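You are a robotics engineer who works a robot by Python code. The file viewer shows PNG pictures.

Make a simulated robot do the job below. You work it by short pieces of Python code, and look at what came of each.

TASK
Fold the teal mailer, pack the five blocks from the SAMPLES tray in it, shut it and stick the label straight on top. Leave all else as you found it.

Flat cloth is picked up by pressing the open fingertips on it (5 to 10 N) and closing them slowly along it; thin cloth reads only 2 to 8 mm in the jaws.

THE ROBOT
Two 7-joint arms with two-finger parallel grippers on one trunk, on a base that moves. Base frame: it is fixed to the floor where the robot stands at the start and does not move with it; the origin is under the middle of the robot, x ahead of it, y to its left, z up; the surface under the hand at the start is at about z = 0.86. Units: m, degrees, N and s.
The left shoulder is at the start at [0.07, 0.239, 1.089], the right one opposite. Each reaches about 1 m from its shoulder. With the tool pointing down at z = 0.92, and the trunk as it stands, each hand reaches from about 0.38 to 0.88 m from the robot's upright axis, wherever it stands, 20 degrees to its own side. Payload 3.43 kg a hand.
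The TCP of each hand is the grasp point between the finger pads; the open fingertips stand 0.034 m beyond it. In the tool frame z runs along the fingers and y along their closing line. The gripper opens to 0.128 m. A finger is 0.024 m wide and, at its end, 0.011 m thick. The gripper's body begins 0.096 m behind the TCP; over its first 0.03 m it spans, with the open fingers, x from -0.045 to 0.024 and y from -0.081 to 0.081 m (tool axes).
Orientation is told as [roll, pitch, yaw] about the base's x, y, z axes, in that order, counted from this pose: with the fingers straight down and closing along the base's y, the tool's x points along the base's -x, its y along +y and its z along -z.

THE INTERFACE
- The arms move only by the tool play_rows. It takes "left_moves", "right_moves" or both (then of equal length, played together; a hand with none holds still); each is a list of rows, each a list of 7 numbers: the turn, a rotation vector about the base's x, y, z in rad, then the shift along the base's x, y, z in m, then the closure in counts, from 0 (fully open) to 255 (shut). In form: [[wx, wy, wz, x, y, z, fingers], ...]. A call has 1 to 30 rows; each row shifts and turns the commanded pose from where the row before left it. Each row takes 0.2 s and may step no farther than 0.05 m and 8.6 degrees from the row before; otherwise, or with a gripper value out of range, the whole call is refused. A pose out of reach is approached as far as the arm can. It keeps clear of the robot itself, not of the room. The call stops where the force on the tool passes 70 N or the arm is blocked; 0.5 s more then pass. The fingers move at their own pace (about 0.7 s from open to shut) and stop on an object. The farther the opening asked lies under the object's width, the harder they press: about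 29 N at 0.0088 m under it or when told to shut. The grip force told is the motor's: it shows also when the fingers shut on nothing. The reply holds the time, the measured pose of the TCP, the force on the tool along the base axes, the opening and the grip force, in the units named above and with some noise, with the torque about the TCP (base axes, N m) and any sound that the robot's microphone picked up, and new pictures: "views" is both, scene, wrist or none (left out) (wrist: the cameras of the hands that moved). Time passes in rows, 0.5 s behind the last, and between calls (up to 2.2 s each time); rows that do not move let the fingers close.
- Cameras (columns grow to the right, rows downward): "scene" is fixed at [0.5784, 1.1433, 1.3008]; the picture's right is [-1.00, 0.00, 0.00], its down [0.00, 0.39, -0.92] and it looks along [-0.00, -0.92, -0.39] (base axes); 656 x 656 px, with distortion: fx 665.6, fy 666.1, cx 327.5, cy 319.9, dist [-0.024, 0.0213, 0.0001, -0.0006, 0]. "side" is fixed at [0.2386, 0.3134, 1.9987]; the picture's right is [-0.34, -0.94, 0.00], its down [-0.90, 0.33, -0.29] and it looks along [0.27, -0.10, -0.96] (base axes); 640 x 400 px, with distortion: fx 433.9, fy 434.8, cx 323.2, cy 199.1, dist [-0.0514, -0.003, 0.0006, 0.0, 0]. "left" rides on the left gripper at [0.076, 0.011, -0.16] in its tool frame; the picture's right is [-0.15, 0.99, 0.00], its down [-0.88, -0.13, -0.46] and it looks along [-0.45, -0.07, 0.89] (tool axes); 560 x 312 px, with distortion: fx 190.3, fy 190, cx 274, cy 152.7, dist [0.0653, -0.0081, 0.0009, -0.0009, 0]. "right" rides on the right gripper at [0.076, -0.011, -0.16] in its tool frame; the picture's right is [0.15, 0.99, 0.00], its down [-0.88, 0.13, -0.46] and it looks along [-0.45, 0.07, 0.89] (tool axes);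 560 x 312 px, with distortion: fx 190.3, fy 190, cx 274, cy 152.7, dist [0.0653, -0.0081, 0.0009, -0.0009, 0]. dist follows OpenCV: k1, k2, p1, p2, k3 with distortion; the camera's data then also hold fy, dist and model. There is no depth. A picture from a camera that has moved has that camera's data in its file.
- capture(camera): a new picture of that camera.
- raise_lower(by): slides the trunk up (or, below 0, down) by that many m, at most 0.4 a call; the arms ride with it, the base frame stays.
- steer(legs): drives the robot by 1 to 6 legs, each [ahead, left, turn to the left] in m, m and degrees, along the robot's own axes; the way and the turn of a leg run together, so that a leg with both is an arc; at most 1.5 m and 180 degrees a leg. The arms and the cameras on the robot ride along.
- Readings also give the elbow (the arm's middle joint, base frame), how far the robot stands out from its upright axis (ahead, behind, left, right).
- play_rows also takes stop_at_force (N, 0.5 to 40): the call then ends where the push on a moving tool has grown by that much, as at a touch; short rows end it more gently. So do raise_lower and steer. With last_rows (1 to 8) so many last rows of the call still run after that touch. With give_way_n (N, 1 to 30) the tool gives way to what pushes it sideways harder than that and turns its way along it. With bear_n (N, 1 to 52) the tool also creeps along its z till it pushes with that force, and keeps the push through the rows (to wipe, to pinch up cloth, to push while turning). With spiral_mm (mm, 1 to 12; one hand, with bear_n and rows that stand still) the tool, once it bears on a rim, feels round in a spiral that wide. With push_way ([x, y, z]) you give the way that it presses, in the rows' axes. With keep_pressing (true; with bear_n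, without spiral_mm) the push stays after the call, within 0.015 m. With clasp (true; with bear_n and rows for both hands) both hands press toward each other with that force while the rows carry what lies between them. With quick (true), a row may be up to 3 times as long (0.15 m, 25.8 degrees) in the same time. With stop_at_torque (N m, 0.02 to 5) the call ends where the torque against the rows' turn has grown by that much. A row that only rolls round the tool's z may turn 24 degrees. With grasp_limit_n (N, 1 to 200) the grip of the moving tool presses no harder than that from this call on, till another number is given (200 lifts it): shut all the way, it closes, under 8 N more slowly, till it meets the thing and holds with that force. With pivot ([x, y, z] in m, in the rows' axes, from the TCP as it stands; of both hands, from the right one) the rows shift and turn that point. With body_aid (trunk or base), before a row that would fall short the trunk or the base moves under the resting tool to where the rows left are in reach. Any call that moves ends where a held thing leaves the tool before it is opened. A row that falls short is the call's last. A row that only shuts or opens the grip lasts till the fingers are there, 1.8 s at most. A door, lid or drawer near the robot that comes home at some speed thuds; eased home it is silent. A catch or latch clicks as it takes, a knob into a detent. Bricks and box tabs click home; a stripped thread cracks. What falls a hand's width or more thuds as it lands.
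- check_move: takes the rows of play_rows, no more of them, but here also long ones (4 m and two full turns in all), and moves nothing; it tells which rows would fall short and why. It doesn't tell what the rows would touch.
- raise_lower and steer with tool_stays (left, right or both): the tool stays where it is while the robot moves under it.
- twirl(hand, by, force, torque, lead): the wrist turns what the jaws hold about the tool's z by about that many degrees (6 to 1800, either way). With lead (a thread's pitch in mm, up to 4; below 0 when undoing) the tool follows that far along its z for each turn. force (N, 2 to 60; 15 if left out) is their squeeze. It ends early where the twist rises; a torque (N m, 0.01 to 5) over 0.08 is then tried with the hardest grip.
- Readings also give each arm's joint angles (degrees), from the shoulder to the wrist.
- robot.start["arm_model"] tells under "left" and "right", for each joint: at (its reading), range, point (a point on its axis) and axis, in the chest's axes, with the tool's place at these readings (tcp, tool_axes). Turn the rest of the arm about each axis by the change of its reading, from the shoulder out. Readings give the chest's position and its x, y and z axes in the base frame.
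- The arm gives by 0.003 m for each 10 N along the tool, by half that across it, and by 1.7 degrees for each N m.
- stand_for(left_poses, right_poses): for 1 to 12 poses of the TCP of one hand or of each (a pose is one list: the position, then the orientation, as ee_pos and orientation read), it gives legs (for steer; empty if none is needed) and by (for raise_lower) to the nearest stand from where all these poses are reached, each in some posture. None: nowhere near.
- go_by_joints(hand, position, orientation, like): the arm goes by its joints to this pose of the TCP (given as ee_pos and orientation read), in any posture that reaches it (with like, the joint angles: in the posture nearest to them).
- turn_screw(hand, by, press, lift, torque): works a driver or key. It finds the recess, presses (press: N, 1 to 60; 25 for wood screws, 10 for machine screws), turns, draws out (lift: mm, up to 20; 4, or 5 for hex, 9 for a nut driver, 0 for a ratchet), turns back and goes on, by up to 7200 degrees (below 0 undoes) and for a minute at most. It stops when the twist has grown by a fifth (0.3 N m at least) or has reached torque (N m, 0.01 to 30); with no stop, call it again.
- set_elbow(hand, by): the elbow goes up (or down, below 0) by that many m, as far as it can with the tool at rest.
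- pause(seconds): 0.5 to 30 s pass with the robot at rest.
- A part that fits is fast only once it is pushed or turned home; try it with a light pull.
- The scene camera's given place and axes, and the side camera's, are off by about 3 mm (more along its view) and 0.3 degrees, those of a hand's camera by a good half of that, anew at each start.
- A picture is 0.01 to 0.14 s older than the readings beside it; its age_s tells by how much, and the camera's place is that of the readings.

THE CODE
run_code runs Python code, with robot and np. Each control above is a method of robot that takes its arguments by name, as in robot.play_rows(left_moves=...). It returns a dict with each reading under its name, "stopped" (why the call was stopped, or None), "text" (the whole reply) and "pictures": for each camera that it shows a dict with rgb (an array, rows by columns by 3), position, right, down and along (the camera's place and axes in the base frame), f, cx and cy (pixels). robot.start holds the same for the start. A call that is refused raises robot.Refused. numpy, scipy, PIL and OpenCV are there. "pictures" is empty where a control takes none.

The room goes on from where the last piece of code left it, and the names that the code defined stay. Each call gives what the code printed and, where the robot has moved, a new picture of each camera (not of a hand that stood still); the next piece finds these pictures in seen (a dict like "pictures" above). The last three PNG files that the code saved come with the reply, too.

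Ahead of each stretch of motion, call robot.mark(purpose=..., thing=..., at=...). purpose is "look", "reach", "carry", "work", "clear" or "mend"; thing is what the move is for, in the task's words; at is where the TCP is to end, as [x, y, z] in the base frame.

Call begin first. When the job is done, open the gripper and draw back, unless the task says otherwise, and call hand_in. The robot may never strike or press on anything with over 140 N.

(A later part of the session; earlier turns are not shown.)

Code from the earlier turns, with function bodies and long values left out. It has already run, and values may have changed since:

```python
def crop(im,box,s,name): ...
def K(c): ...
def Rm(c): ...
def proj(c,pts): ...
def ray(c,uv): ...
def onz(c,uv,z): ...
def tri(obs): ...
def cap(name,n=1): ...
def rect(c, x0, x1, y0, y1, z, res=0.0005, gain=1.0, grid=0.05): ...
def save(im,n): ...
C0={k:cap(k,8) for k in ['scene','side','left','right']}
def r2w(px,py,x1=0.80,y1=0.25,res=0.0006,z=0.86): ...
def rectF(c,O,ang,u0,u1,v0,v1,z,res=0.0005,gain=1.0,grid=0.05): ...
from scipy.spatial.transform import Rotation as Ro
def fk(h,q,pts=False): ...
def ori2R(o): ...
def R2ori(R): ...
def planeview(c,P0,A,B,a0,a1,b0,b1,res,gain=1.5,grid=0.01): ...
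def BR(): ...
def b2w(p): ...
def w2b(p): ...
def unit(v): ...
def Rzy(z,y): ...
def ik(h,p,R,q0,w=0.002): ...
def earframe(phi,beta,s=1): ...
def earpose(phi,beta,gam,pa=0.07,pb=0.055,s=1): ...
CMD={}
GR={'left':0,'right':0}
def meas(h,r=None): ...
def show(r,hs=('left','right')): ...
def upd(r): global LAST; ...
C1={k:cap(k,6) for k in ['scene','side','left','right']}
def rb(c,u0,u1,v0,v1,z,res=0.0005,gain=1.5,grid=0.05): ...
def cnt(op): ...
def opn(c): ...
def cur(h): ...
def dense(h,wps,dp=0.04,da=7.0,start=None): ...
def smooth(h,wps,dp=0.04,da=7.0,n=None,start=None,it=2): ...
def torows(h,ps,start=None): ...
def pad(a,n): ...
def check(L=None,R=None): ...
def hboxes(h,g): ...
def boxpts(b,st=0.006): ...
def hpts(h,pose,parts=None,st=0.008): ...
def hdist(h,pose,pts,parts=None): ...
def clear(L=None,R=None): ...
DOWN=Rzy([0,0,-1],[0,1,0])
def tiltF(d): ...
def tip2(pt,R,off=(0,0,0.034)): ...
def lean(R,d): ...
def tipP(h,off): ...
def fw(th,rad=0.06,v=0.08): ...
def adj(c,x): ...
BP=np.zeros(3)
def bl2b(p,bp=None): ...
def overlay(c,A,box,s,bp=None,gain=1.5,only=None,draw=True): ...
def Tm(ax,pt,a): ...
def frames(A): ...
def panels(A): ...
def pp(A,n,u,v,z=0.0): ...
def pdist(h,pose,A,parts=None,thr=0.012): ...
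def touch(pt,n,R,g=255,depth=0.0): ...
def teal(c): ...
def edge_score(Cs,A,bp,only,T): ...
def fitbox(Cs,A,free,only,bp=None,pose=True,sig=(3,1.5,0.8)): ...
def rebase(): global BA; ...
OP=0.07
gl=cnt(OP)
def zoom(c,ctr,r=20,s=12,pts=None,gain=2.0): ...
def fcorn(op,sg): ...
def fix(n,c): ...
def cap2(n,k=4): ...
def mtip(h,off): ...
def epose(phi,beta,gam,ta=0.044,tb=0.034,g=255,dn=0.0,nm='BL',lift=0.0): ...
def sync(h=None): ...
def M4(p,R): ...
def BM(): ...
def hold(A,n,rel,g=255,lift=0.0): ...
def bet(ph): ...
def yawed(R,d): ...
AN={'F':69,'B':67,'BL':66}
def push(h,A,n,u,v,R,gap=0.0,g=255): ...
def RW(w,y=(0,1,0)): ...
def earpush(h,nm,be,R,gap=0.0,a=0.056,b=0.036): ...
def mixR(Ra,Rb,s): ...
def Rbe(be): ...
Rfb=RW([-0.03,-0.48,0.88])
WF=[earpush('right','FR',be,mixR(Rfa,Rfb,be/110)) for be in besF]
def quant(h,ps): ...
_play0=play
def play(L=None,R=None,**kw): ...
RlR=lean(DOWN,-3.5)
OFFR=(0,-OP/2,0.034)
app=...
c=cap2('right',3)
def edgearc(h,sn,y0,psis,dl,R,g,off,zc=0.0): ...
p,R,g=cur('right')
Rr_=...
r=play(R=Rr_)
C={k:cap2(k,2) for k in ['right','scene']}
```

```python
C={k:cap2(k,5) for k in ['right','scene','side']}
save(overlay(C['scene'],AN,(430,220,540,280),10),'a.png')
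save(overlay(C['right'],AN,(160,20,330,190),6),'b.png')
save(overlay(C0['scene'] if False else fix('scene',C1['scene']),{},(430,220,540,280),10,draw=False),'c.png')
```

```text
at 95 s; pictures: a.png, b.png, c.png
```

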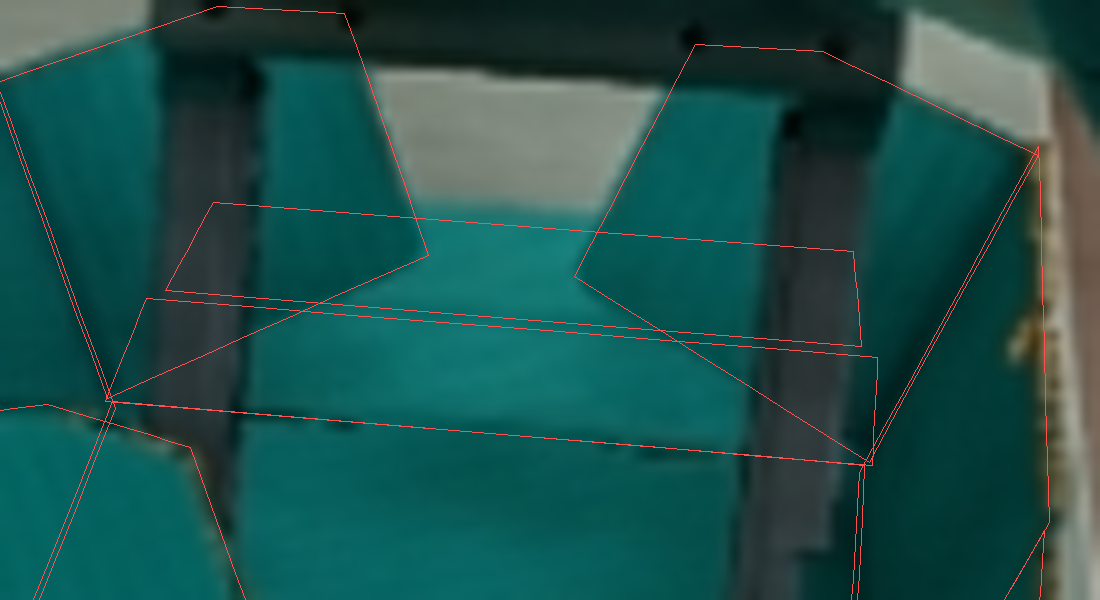

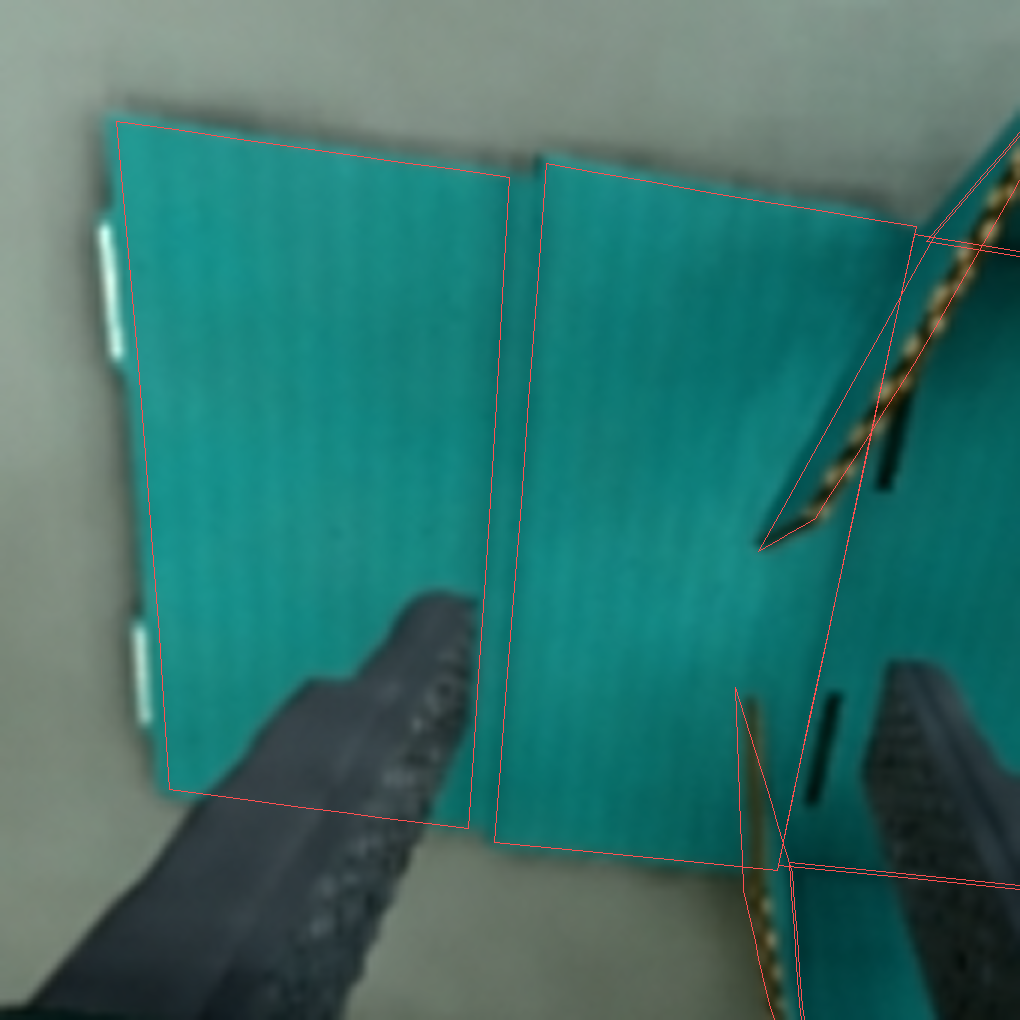

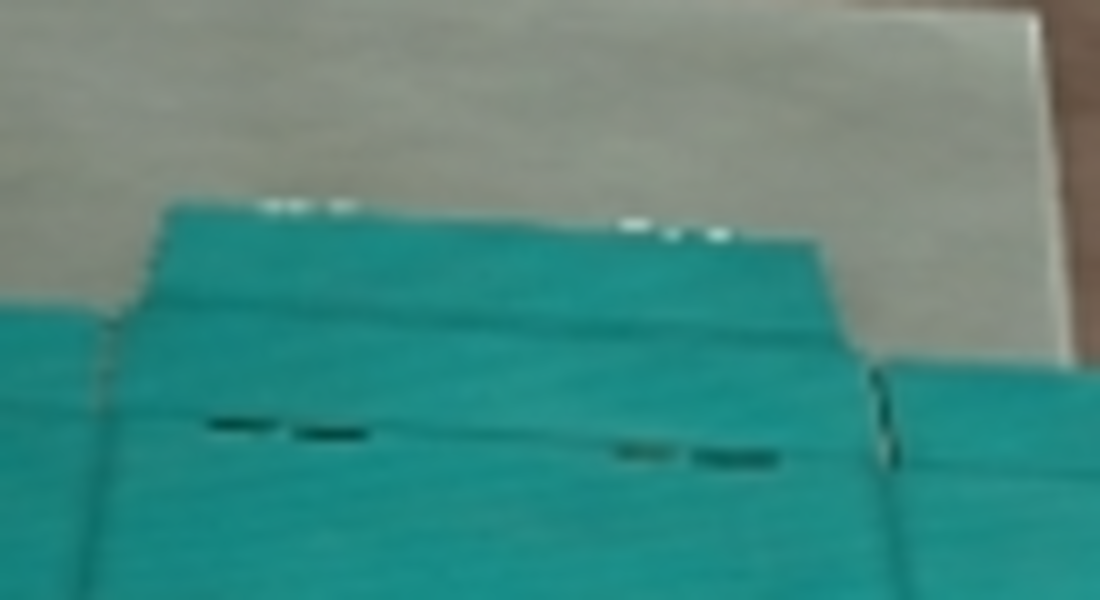

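```python
CMD['right']=meas('right')
W=[(tip2([0,-0.275,0.05],RlR,OFFR),RlR,gl),(tip2([0,-0.292,0.022],RlR,OFFR),RlR,gl),(tip2([0,-0.291,0.005],RlR,OFFR),RlR,gl)]
Rr_=smooth('right',W,dp=0.022,it=1)
robot.mark(purpose='mend',thing='teal mailer right side flap',at=b2w(tip2([0,-0.283,0.0],RlR,OFFR)).tolist())
r=play(R=Rr_+[Rr_[-1]]); print(mtip('right',OFFR)); CMD['right']=meas('right')
r=play(R=[cur('right')]*3,bear_n=4,push_way=[0,0,-1]); print(mtip('right',OFFR))
c=cap2('right',3); save(rb(c,-0.06,0.06,-0.34,-0.18,0.003,0.00015,1.6,0.02),'a.png')
```

```text
t 96.7 stopped: None
  right p [-0.     -0.259   0.0406] z [-0.002  0.063 -0.998] y [0.002 0.998 0.063] dmm [-0.  -0.8 -0.5] F [0.  0.2 0.4] M [ 0.   -0.01 -0.02] op 0.0706 gf 0.0 q [  62   54  -90  116 -113   75 -111]
   ["right joints allow a turn about the tool's z of: [310.0, -60.0]"]
[-1.40937411e-04 -2.91776866e-01  4.46947808e-03]
t 97.8 stopped: None
  right p [ 0.0006 -0.2592  0.0373] z [-0.002  0.063 -0.998] y [0.002 0.998 0.063] dmm [ 0.6 -0.2 -3.3] F [-0.2 -0.5  1. ] M [-0.04 -0.01  0.01] op 0.0706 gf 0.1 q [  62   54  -90  116 -114   74 -111]
   ["right joints allow a turn about the tool's z of: [310.0, -60.0]"]
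[ 0.00044954 -0.29202454  0.00116948]
at 98 s; pictures: scene, right, side, a.png
```

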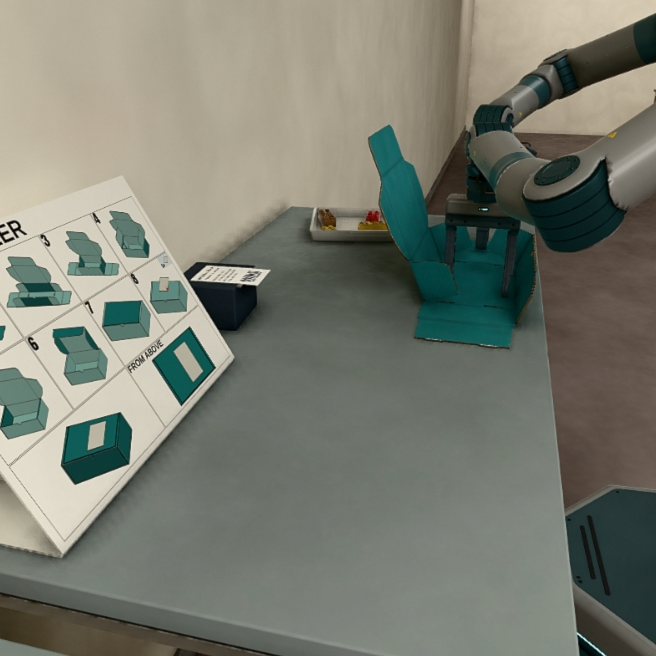

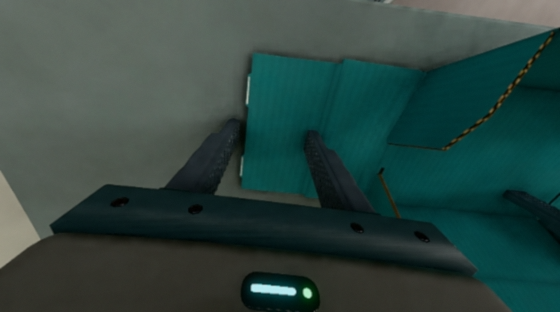

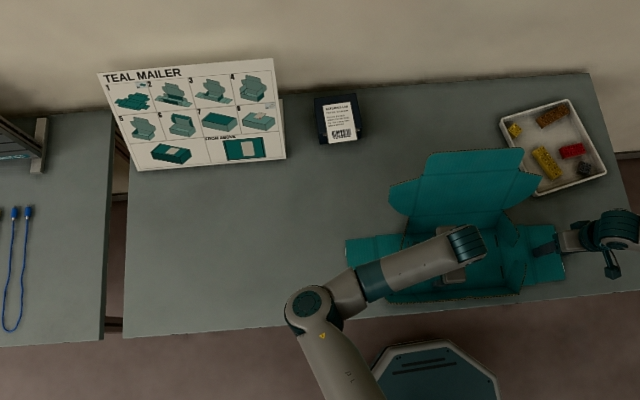

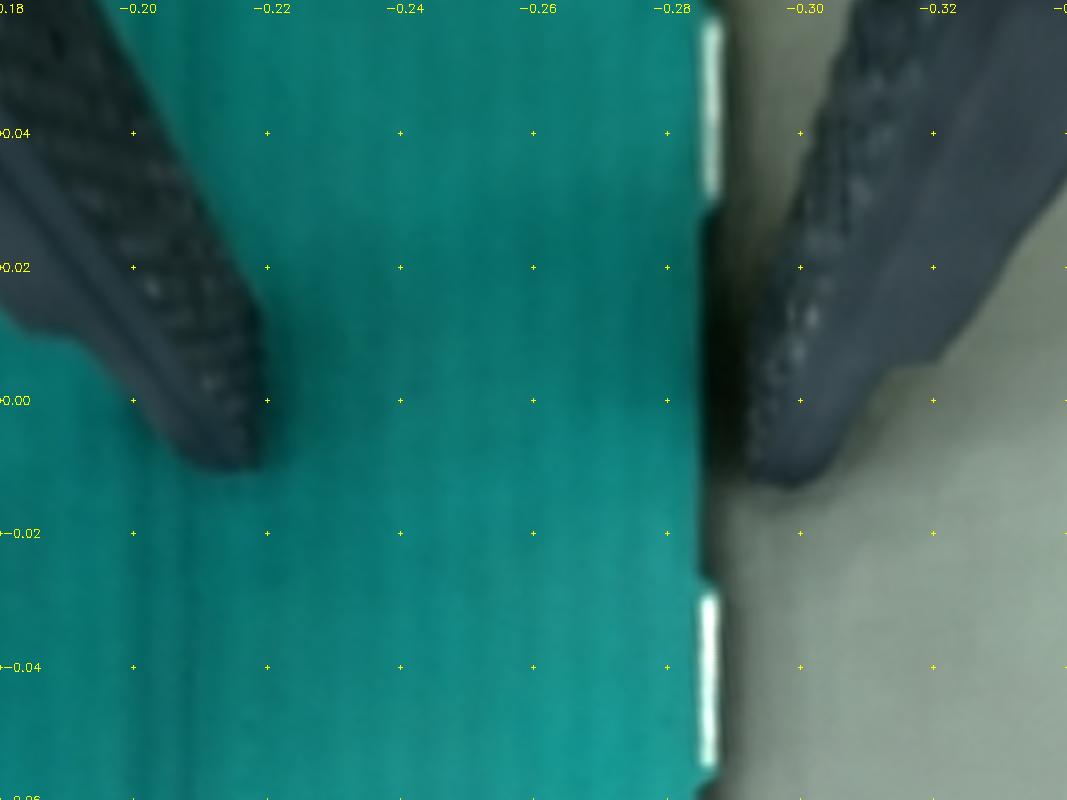

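```python
CMD['right']=meas('right'); p,R,g=cur('right')
Rr_=[(p+[0,0.002,-0.001],R,g),(p+[0,0.005,-0.0012],R,g),(p+[0,0.008,-0.0012],R,g),(p+[0,0.011,-0.0012],R,g),(p+[0,0.0135,-0.001],R,g)]
robot.mark(purpose='work',thing='teal mailer right inner wall',at=b2w([0,-0.171,0.112]).tolist())
r=play(R=Rr_+[Rr_[-1]]); print(mtip('right',OFFR))
DL=([0,30,90],[0.0062,0.007,0.008])
if -r['right_ft_force'][1]>5:
    Rr_=edgearc('right','R',0.2845,[1,3,6,10,15,20,26],DL,R,g,OFFR,zc=-0.0005)
    r=play(R=Rr_); print(mtip('right',OFFR))
    Cm={k:cap2(k,1) for k in ['right','scene']}
    if np.linalg.norm(r['right_ft_force'])>3:
        Rr_=edgearc('right','R',0.2845,[32,39,46,53,60,67,74,81,88,94],DL,R,g,OFFR,zc=-0.0012)
        r=play(R=Rr_); print(mtip('right',OFFR))
    save(overlay(Cm['right'],{**AN,'IR':26},(150,0,450,230),4),'c.png')
C={k:cap2(k,2) for k in ['right','scene']}
save(overlay(C['right'],{**AN,'IR':94},(150,0,550,230),3),'a.png')
save(overlay(C['scene'],{**AN,'IR':94},(380,150,580,370),4),'b.png')
```

```text
t 99.1 stopped: None
  right p [-2.000e-04 -2.493e-01  3.580e-02] z [-0.002  0.047 -0.999] y [0.002 0.999 0.047] dmm [-0.8 -3.5 -0.5] F [ 0.3 -8.1  2.8] M [-0.38 -0.01  0.08] op 0.0721 gf 4.3 q [  62   52  -90  116 -114   76 -110]
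   ["right joints allow a turn about the tool's z of: [310.0, -60.0]"]
[-3.12586946e-04 -2.82615083e-01  1.89072715e-04]
t 101.0 stopped: None
  right p [-0.0005 -0.2427  0.0676] z [-0.002  0.045 -0.999] y [0.005 0.999 0.045] dmm [-0.6 -4.5 -0.6] F [-0.1 -9.6  2.6] M [-0.45  0.04  0.  ] op 0.0719 gf 5.3 q [  65   52  -88  119 -112   79 -108]
   ["right joints allow a turn about the tool's z of: [300.0, -70.0]"]
[-0.00074049 -0.27611051  0.03204735]
t 103.4 stopped: None
  right p [-0.     -0.1713  0.1099] z [-0.     0.058 -0.998] y [-0.     0.998  0.058] dmm [-0.2 -0.5  0.9] F [ 0.6 -2.3  0.5] M [-0.08 -0.05  0.03] op 0.0707 gf 0.9 q [  68   44  -86  120 -109   85 -100]
   ["right joints allow a turn about the tool's z of: [280.0, -70.0]"]
[-4.03824363e-05 -2.04315934e-01  7.39416373e-02]
at 103 s; pictures: scene, right, side, c.png, a.png, b.png
```

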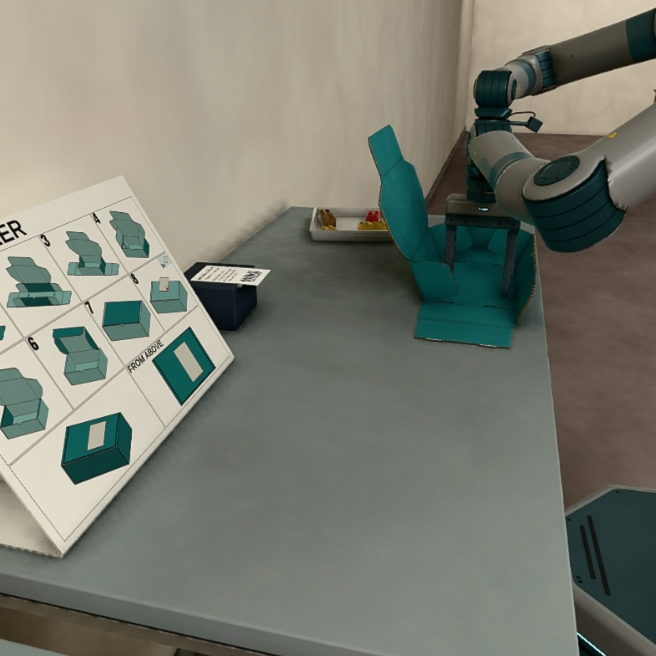

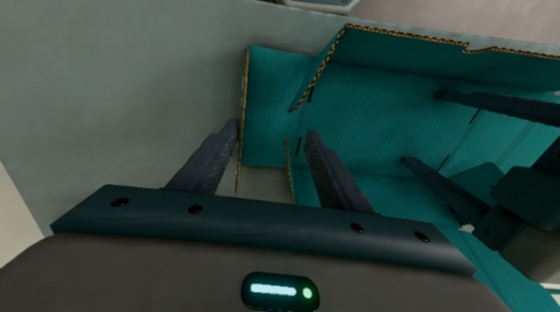

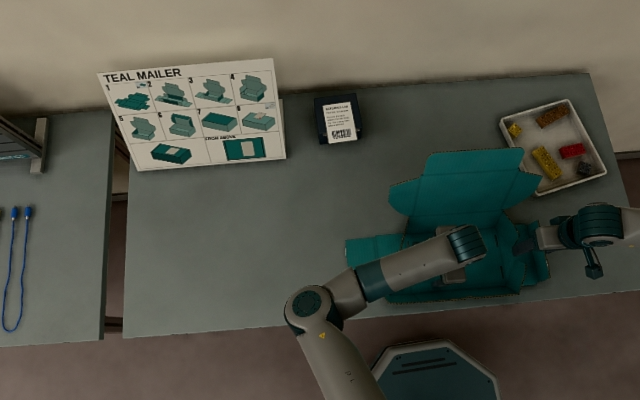

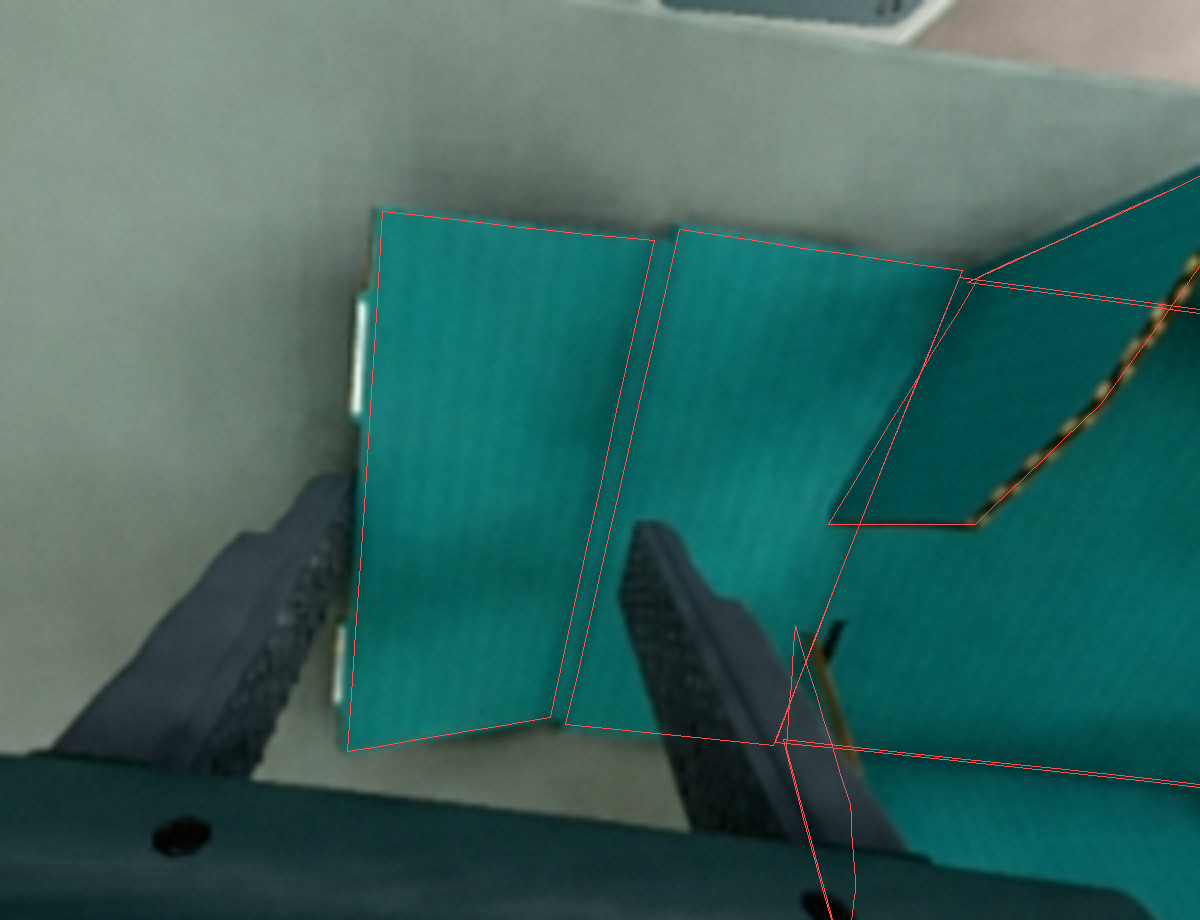

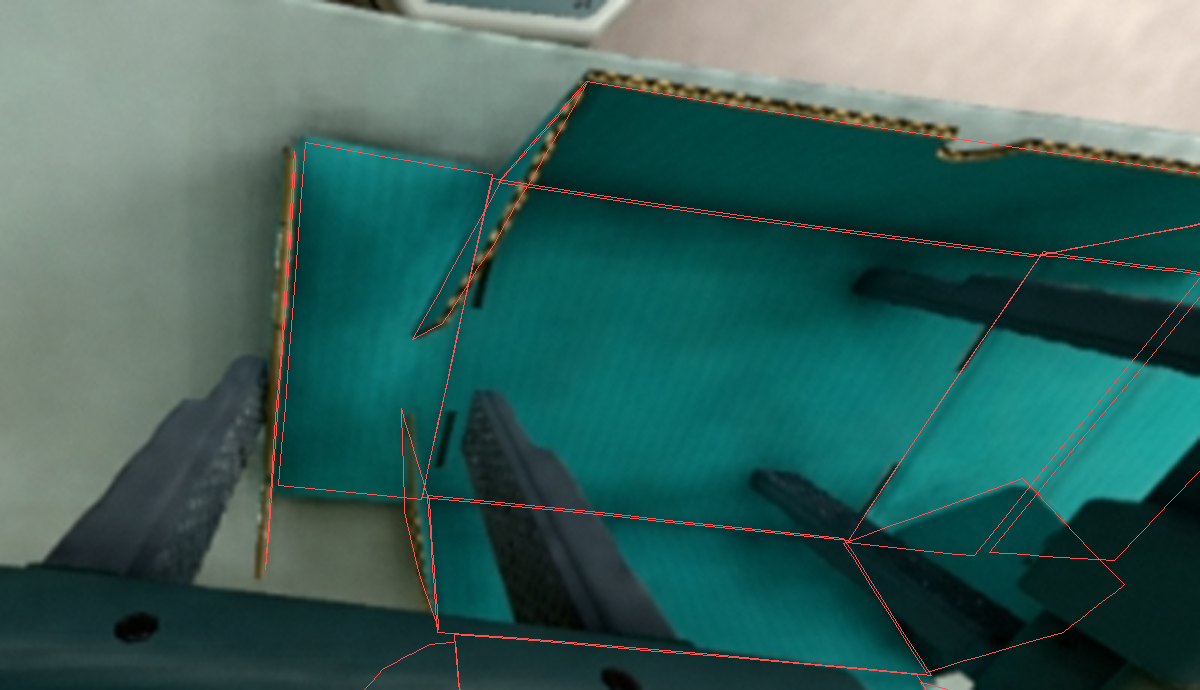

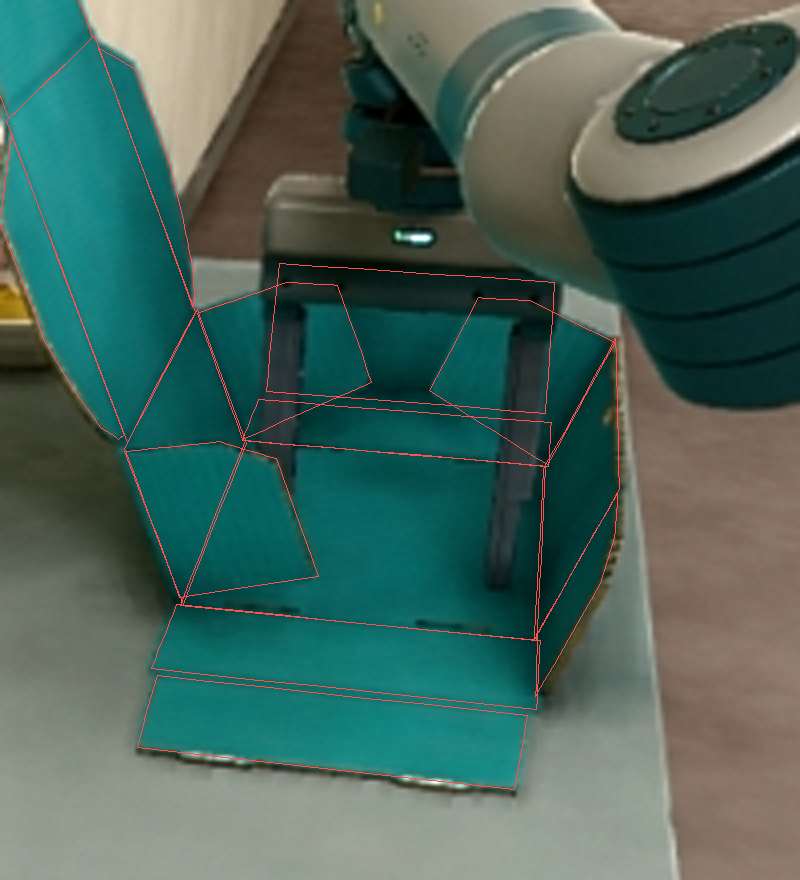

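```python
CMD['right']=meas('right'); p,R,g=cur('right')
def RT(t,s=-1): return lean(DOWN,s*t)
W=[(tip2([0,-0.222,0.070],RT(9),OFFR),RT(9),gl),(tip2([0,-0.245,0.060],RT(16),OFFR),RT(16),gl),(tip2([0,-0.266,0.052],RT(23),OFFR),RT(23),gl),(tip2([0,-0.285,0.058],RT(30),OFFR),RT(30),gl)]
Rr_=dense('right',W,dp=0.018)
W2=[(tip2([0,-0.284,0.080],RT(38)),RT(38),cnt(0.035)),(tip2([0,-0.292,0.070],RT(45)),RT(45),255)]
Rr_+=dense('right',W2,dp=0.018,start=Rr_[-1])
for w in Rr_: print(w[0].round(3),pdist('right',w,{**AN,'IR':44,'SR':3}))
check(R=Rr_)
robot.mark(purpose='reach',thing='teal mailer right side wall',at=b2w(Rr_[-1][0]).tolist())
r=play(R=Rr_+[Rr_[-1]]*2)
C={k:cap2(k,3) for k in ['right','scene','side']}
A={**AN,'IR':44,'SR':3}
save(overlay(C['right'],A,(150,0,550,230),3),'a.png')
save(overlay(C['scene'],A,(420,200,560,290),8),'b.png')
```

```text
[-0.    -0.182  0.109] {}
[ 0.    -0.193  0.109] {}
[ 0.    -0.207  0.106] {'IR': (0.0096, 'tip-')}
[ 0.    -0.221  0.102] {'IR': (-0.0013, 'tip-')}
[ 0.    -0.234  0.1  ] {'IR': (-0.0032, 'tip-')}
[ 0.    -0.247  0.097] {'IR': (0.0085, 'tip-')}
[ 0.    -0.259  0.101] {}
[ 0.    -0.272  0.105] {}
[ 0.    -0.288  0.106] {}
[ 0.    -0.305  0.107] {}
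[ 0.    -0.316  0.094] {}
check(11): every row is in reach
t 106.2 stopped: None
  right p [ 0.0011 -0.3154  0.0927] z [-0.005  0.71  -0.705] y [-0.003  0.705  0.71 ] dmm [ 1.1  0.6 -1.3] F [-0.1 -0.8 -0.1] M [ 0.02  0.02 -0.01] op 0.0 gf 22.4 q [  47   72  -73  104  -61   50 -168]
   ["right joints allow a turn about the tool's z of: [360.0, 0.0]"]
at 106 s; pictures: scene, right, side, a.png, b.png
```

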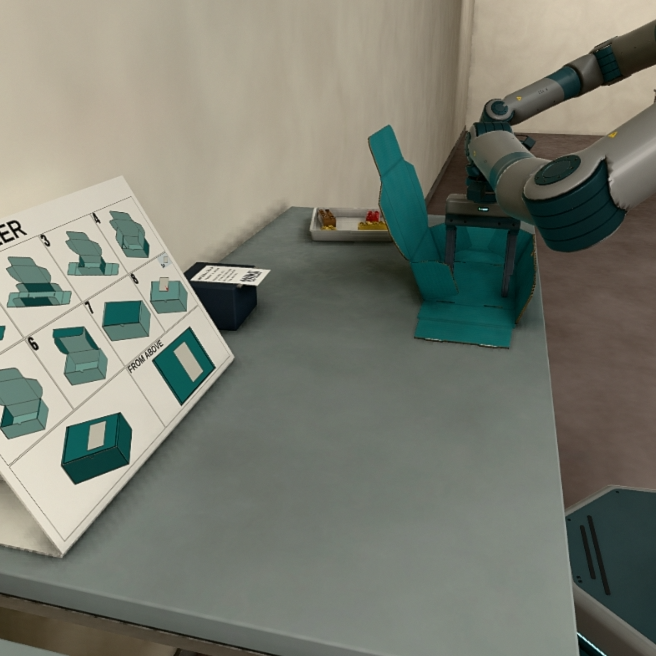

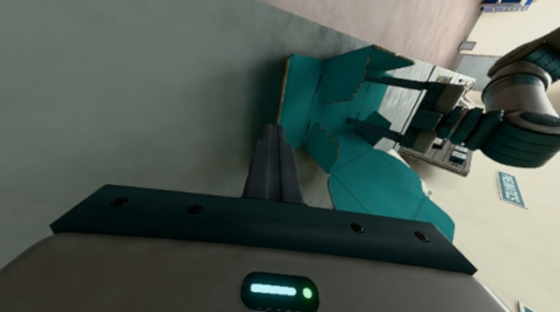

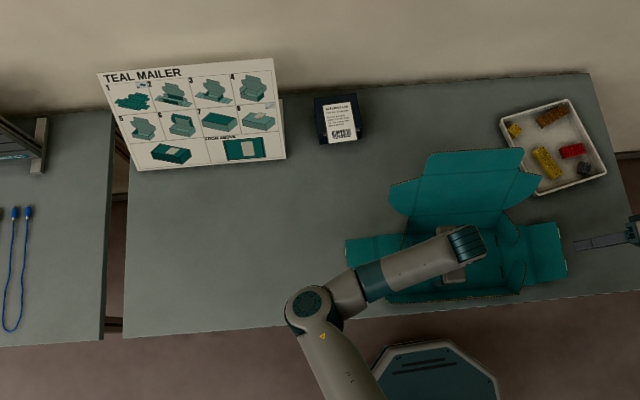

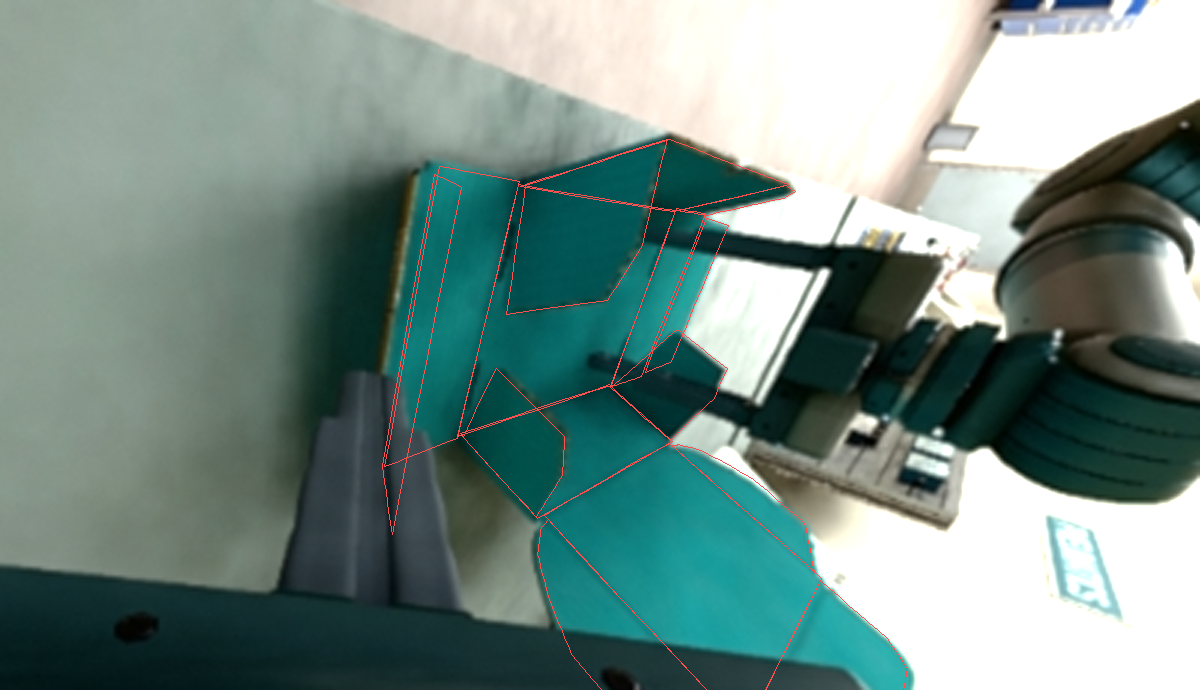

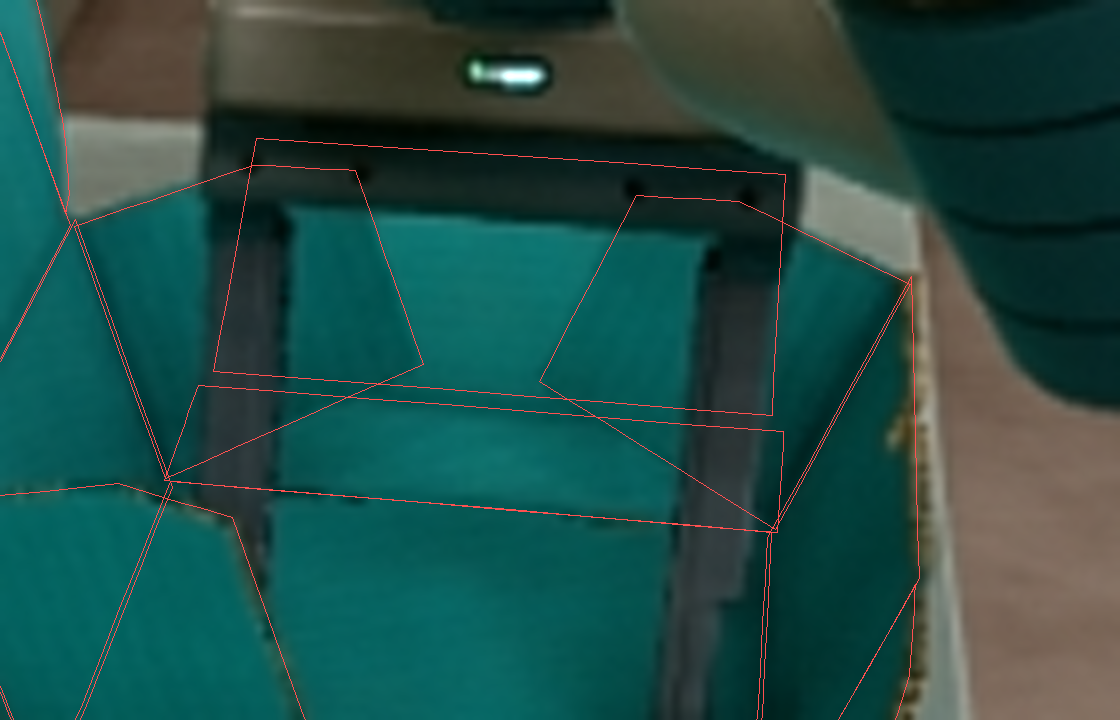

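```python
best=[]
for ir in (28,33,38):
    A,b=fitbox({'right':C['right'],'side':C['side']},{**AN,'IR':ir,'SR':2},['IR','SR'],['IR','SR'],pose=False,sig=(1.2,0.8))
save(overlay(C['right'],A,(230,30,400,200),6),'a.png')
save(overlay(C['side'],A,(480,200,600,310),8,gain=2),'b.png')
```

```text
bp [0. 0. 0.] {'F': 69, 'B': 67, 'BL': 66, 'BR': 67, 'FR': 67, 'IR': np.float64(40.2), 'SR': np.float64(-2.9)}
bp [0. 0. 0.] {'F': 69, 'B': 67, 'BL': 66, 'BR': 67, 'FR': 67, 'IR': np.float64(43.8), 'SR': np.float64(-3.0)}
bp [0. 0. 0.] {'F': 69, 'B': 67, 'BL': 66, 'BR': 67, 'FR': 67, 'IR': np.float64(43.8), 'SR': np.float64(-3.0)}
at 106 s; pictures: a.png, b.png
```

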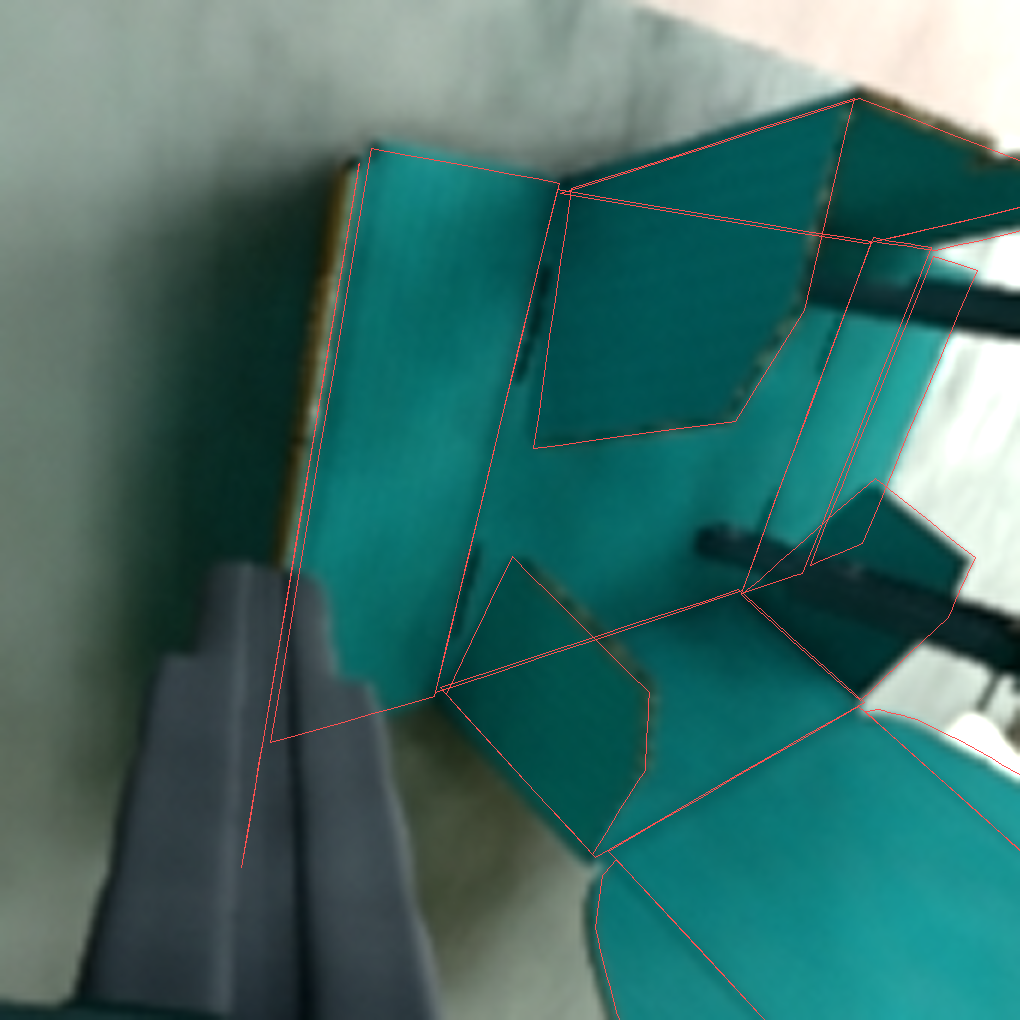

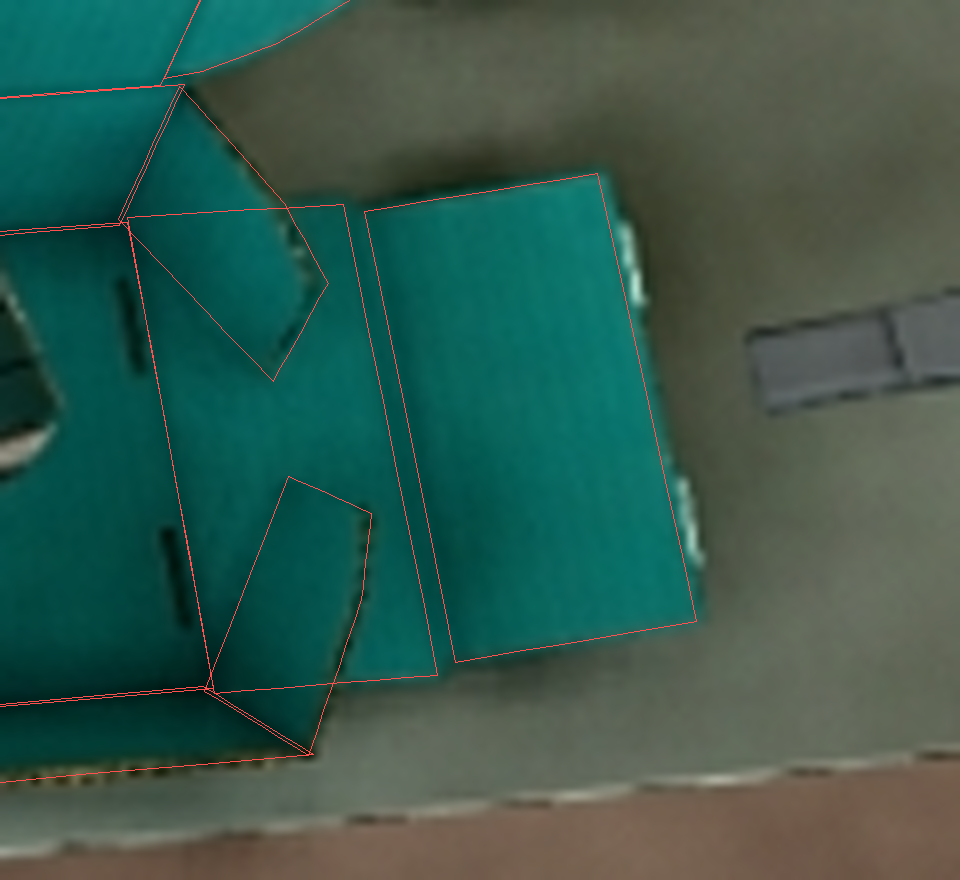

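```python
HV=0.1255
def wallpose(sn,sg,ps,tau,op,s1=0.048,gap=0.0,u=0.0,fwd=0.0):
    """inner finger's tip rolls on the inner wall's outer face; s1: place of its back corner"""
    s=1 if sn=='L' else -1; A={'S'+sn:sg,'I'+sn:ps}
    R=Ro.from_euler('z',BP[2],degrees=True).as_matrix()@RT(tau,s)@Ro.from_euler('y',fwd,degrees=True).as_matrix()
    th=0.010
    if sg+ps<=180-tau: k=np.array([0,-s*(op/2+th),0.034]); ss=s1
    else: k=np.array([0,-s*(op/2),0.034]); ss=s1-th
    pt,n=pp(A,'I'+sn,u,s*(0.2095+ss))
    return (pt-n*gap-R@k,R,cnt(op))
def sched(sg): return np.interp(sg,[0,3,10,20,50,80,88],[45,50,56,61,68,76,84]),np.interp(sg,[0,40,88],[45,42,35]),np.interp(sg,[0,6,45,88],[0,0,0.062,0.062])
CMD['right']=meas('right')
ent=wallpose('R',0,45,45,0,gap=0.008); 
app=smooth('right',[(ent[0]-0.05*ent[1][:,2]+[0,0,-0.004],ent[1],255),ent],dp=0.016,it=1)
for w in app: print(w[0].round(3),pdist('right',w,{**AN,'IR':37}),hpts('right',w,None,0.03)[:,2].min().round(3))
SG=[0,3,7,12,18,24,30,36,42,48,54,60,66,72,77,81,85,88]
WS=[wallpose('R',sg,*sched(sg)) for sg in SG]
for sg,w in zip(SG,WS):
    A={**AN,'SR':sg,'IR':sched(sg)[0]}
    print(sg,w[0].round(3),round(opn(w[2]),3),'outer',pdist('right',w,A,['tip-','fin-']),'inner',pdist('right',w,A,['tip+','fin+','body']))
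clear(R=app+WS); check(R=app+WS)
```

```text
[ 0.    -0.314  0.078] {} 0.047
[ 0.    -0.303  0.068] {'IR': (0.0025, 'tip+')} 0.036
[ 0.    -0.292  0.058] {'IR': (-0.0029, 'tip+')} 0.027
[ 0.    -0.281  0.049] {'IR': (-0.0038, 'tip+')} 0.017
0 [ 0.    -0.275  0.054] 0.0 outer {'IR': (0.01, 'tip-')} inner {'IR': (-0.001, 'tip+')}
3 [ 0.    -0.27   0.064] 0.0 outer {'IR': (0.0101, 'tip-')} inner {'IR': (-0.0008, 'tip+')}
7 [ 0.    -0.265  0.073] 0.002 outer {'IR': (0.0112, 'tip-')} inner {'IR': (-0.0007, 'tip+')}
12 [ 0.    -0.259  0.081] 0.01 outer {} inner {'IR': (-0.0005, 'tip+')}
18 [ 0.    -0.253  0.089] 0.019 outer {} inner {'IR': (-0.0004, 'tip+')}
24 [ 0.    -0.246  0.095] 0.029 outer {} inner {'IR': (-0.0004, 'tip+')}
30 [ 0.    -0.239  0.1  ] 0.038 outer {} inner {'IR': (-0.0004, 'tip+')}
36 [ 0.    -0.231  0.104] 0.048 outer {} inner {'IR': (-0.0004, 'tip+')}
42 [ 0.    -0.223  0.106] 0.057 outer {} inner {'IR': (-0.0003, 'tip+')}
48 [ 0.    -0.212  0.109] 0.062 outer {} inner {'IR': (-0.0003, 'tip+')}
54 [ 0.    -0.2    0.112] 0.062 outer {} inner {'IR': (-0.0002, 'tip+')}
60 [ 0.    -0.187  0.114] 0.062 outer {} inner {'IR': (-0.0001, 'tip+')}
66 [ 0.    -0.174  0.114] 0.062 outer {} inner {'IR': (0.0, 'tip+')}
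72 [ 0.    -0.162  0.113] 0.062 outer {} inner {'IR': (0.0001, 'tip+')}
77 [ 0.    -0.152  0.112] 0.062 outer {} inner {'IR': (0.0002, 'tip+')}
81 [ 0.    -0.145  0.11 ] 0.062 outer {} inner {'IR': (0.0003, 'tip+')}
85 [ 0.    -0.137  0.105] 0.062 outer {'FR': (0.0097, 'tip-'), 'BR': (0.0105, 'tip-'), 'SR': (0.0098, 'tip-')} inner {'IR': (0.0004, 'tip+')}
88 [ 0.    -0.131  0.102] 0.062 outer {'FR': (0.0099, 'tip-'), 'BR': (0.0105, 'tip-'), 'SR': (0.008, 'tip-')} inner {'IR': (0.0005, 'tip+')}
hand-hand (0.0956, 'body') row 21 lowest body {'left': np.float64(0.125), 'right': np.float64(0.059)}
check(22): every row is in reach
at 106 s; pictures: scene, side
```

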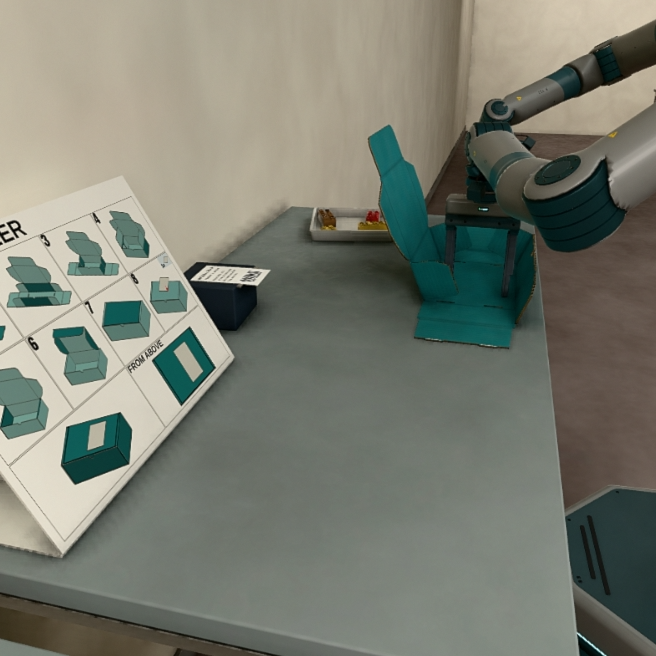

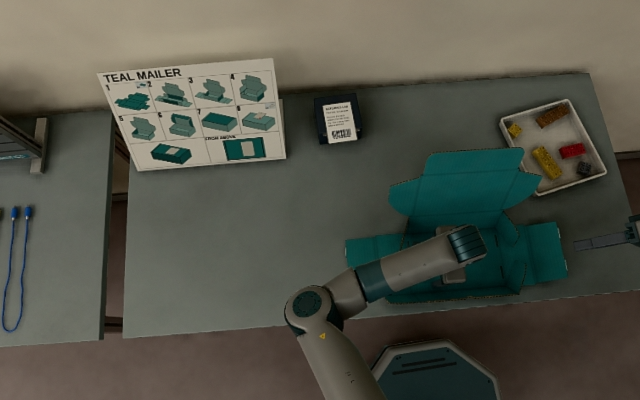

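```python
def sched(sg): return np.interp(sg,[0,3,10,20,50,80,88],[45,50,56,61,68,76,84]),np.interp(sg,[0,40,88],[45,42,35]),np.interp(sg,[0,7,42,88],[0,0,0.057,0.057])
WS=[wallpose('R',sg,*sched(sg)) for sg in SG]
ent=wallpose('R',0,45,45,0,gap=0.018)
app=dense('right',[(ent[0]-0.04*ent[1][:,2],ent[1],255),ent,wallpose('R',0,45,45,0,gap=0.009)],dp=0.014)
for w in app: print(w[0].round(3),pdist('right',w,{**AN,'IR':36}),hpts('right',w,None,0.03)[:,2].min().round(3))
check(R=app+WS)
robot.mark(purpose='work',thing='teal mailer right side wall',at=b2w(WS[-1][0]).tolist())
r=play(R=app+WS[:12]); show(r,['left'])
C={k:cap2(k,2) for k in ['right','scene','side']}
A={**AN,'SR':60,'IR':70}
save(overlay(C['right'],A,(150,0,550,230),3),'a.png')
save(overlay(C['side'],A,(440,180,620,320),6,gain=2),'b.png')
```

```text
[ 0.001 -0.316  0.081] {} 0.049
[ 0.    -0.316  0.07 ] {} 0.038
[ 0.    -0.307  0.06 ] {'IR': (0.005, 'tip+')} 0.028
[ 0.    -0.298  0.051] {'IR': (0.0049, 'tip+')} 0.019
[ 0.    -0.288  0.041] {'IR': (0.0049, 'tip+')} 0.01
[ 0.    -0.282  0.048] {'IR': (-0.0041, 'tip+')} 0.016
check(24): every row is in reach
t 110.2 stopped: None
  right p [-0.001  -0.1855  0.116 ] z [ 0.004  0.628 -0.778] y [0.005 0.778 0.628] dmm [-1.  -0.6  0.5] F [ 1.  -1.1  0.6] M [ 0.06  0.01 -0.06] op 0.057 gf 0.0 q [  58   62  -81  118  -88   47 -130]
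   ["right joints allow a turn about the tool's z of: [300.0, -40.0]"]
t 110.2 stopped: None
  left p [-0.0081  0.0591  0.0373] z [ 0.002 -0.002 -1.   ] y [1.    0.    0.002] dmm [-0.1  0.2  7.6] F [-3.7  3.6 26.5] M [ 0.12  0.17 -0.01] op 0.0896 gf 0.0 q [ 53  22 -77 107  57 -97 -16]
   ["right joints allow a turn about the tool's z of: [300.0, -40.0]"]
at 110 s; pictures: scene, right, side, a.png, b.png
```

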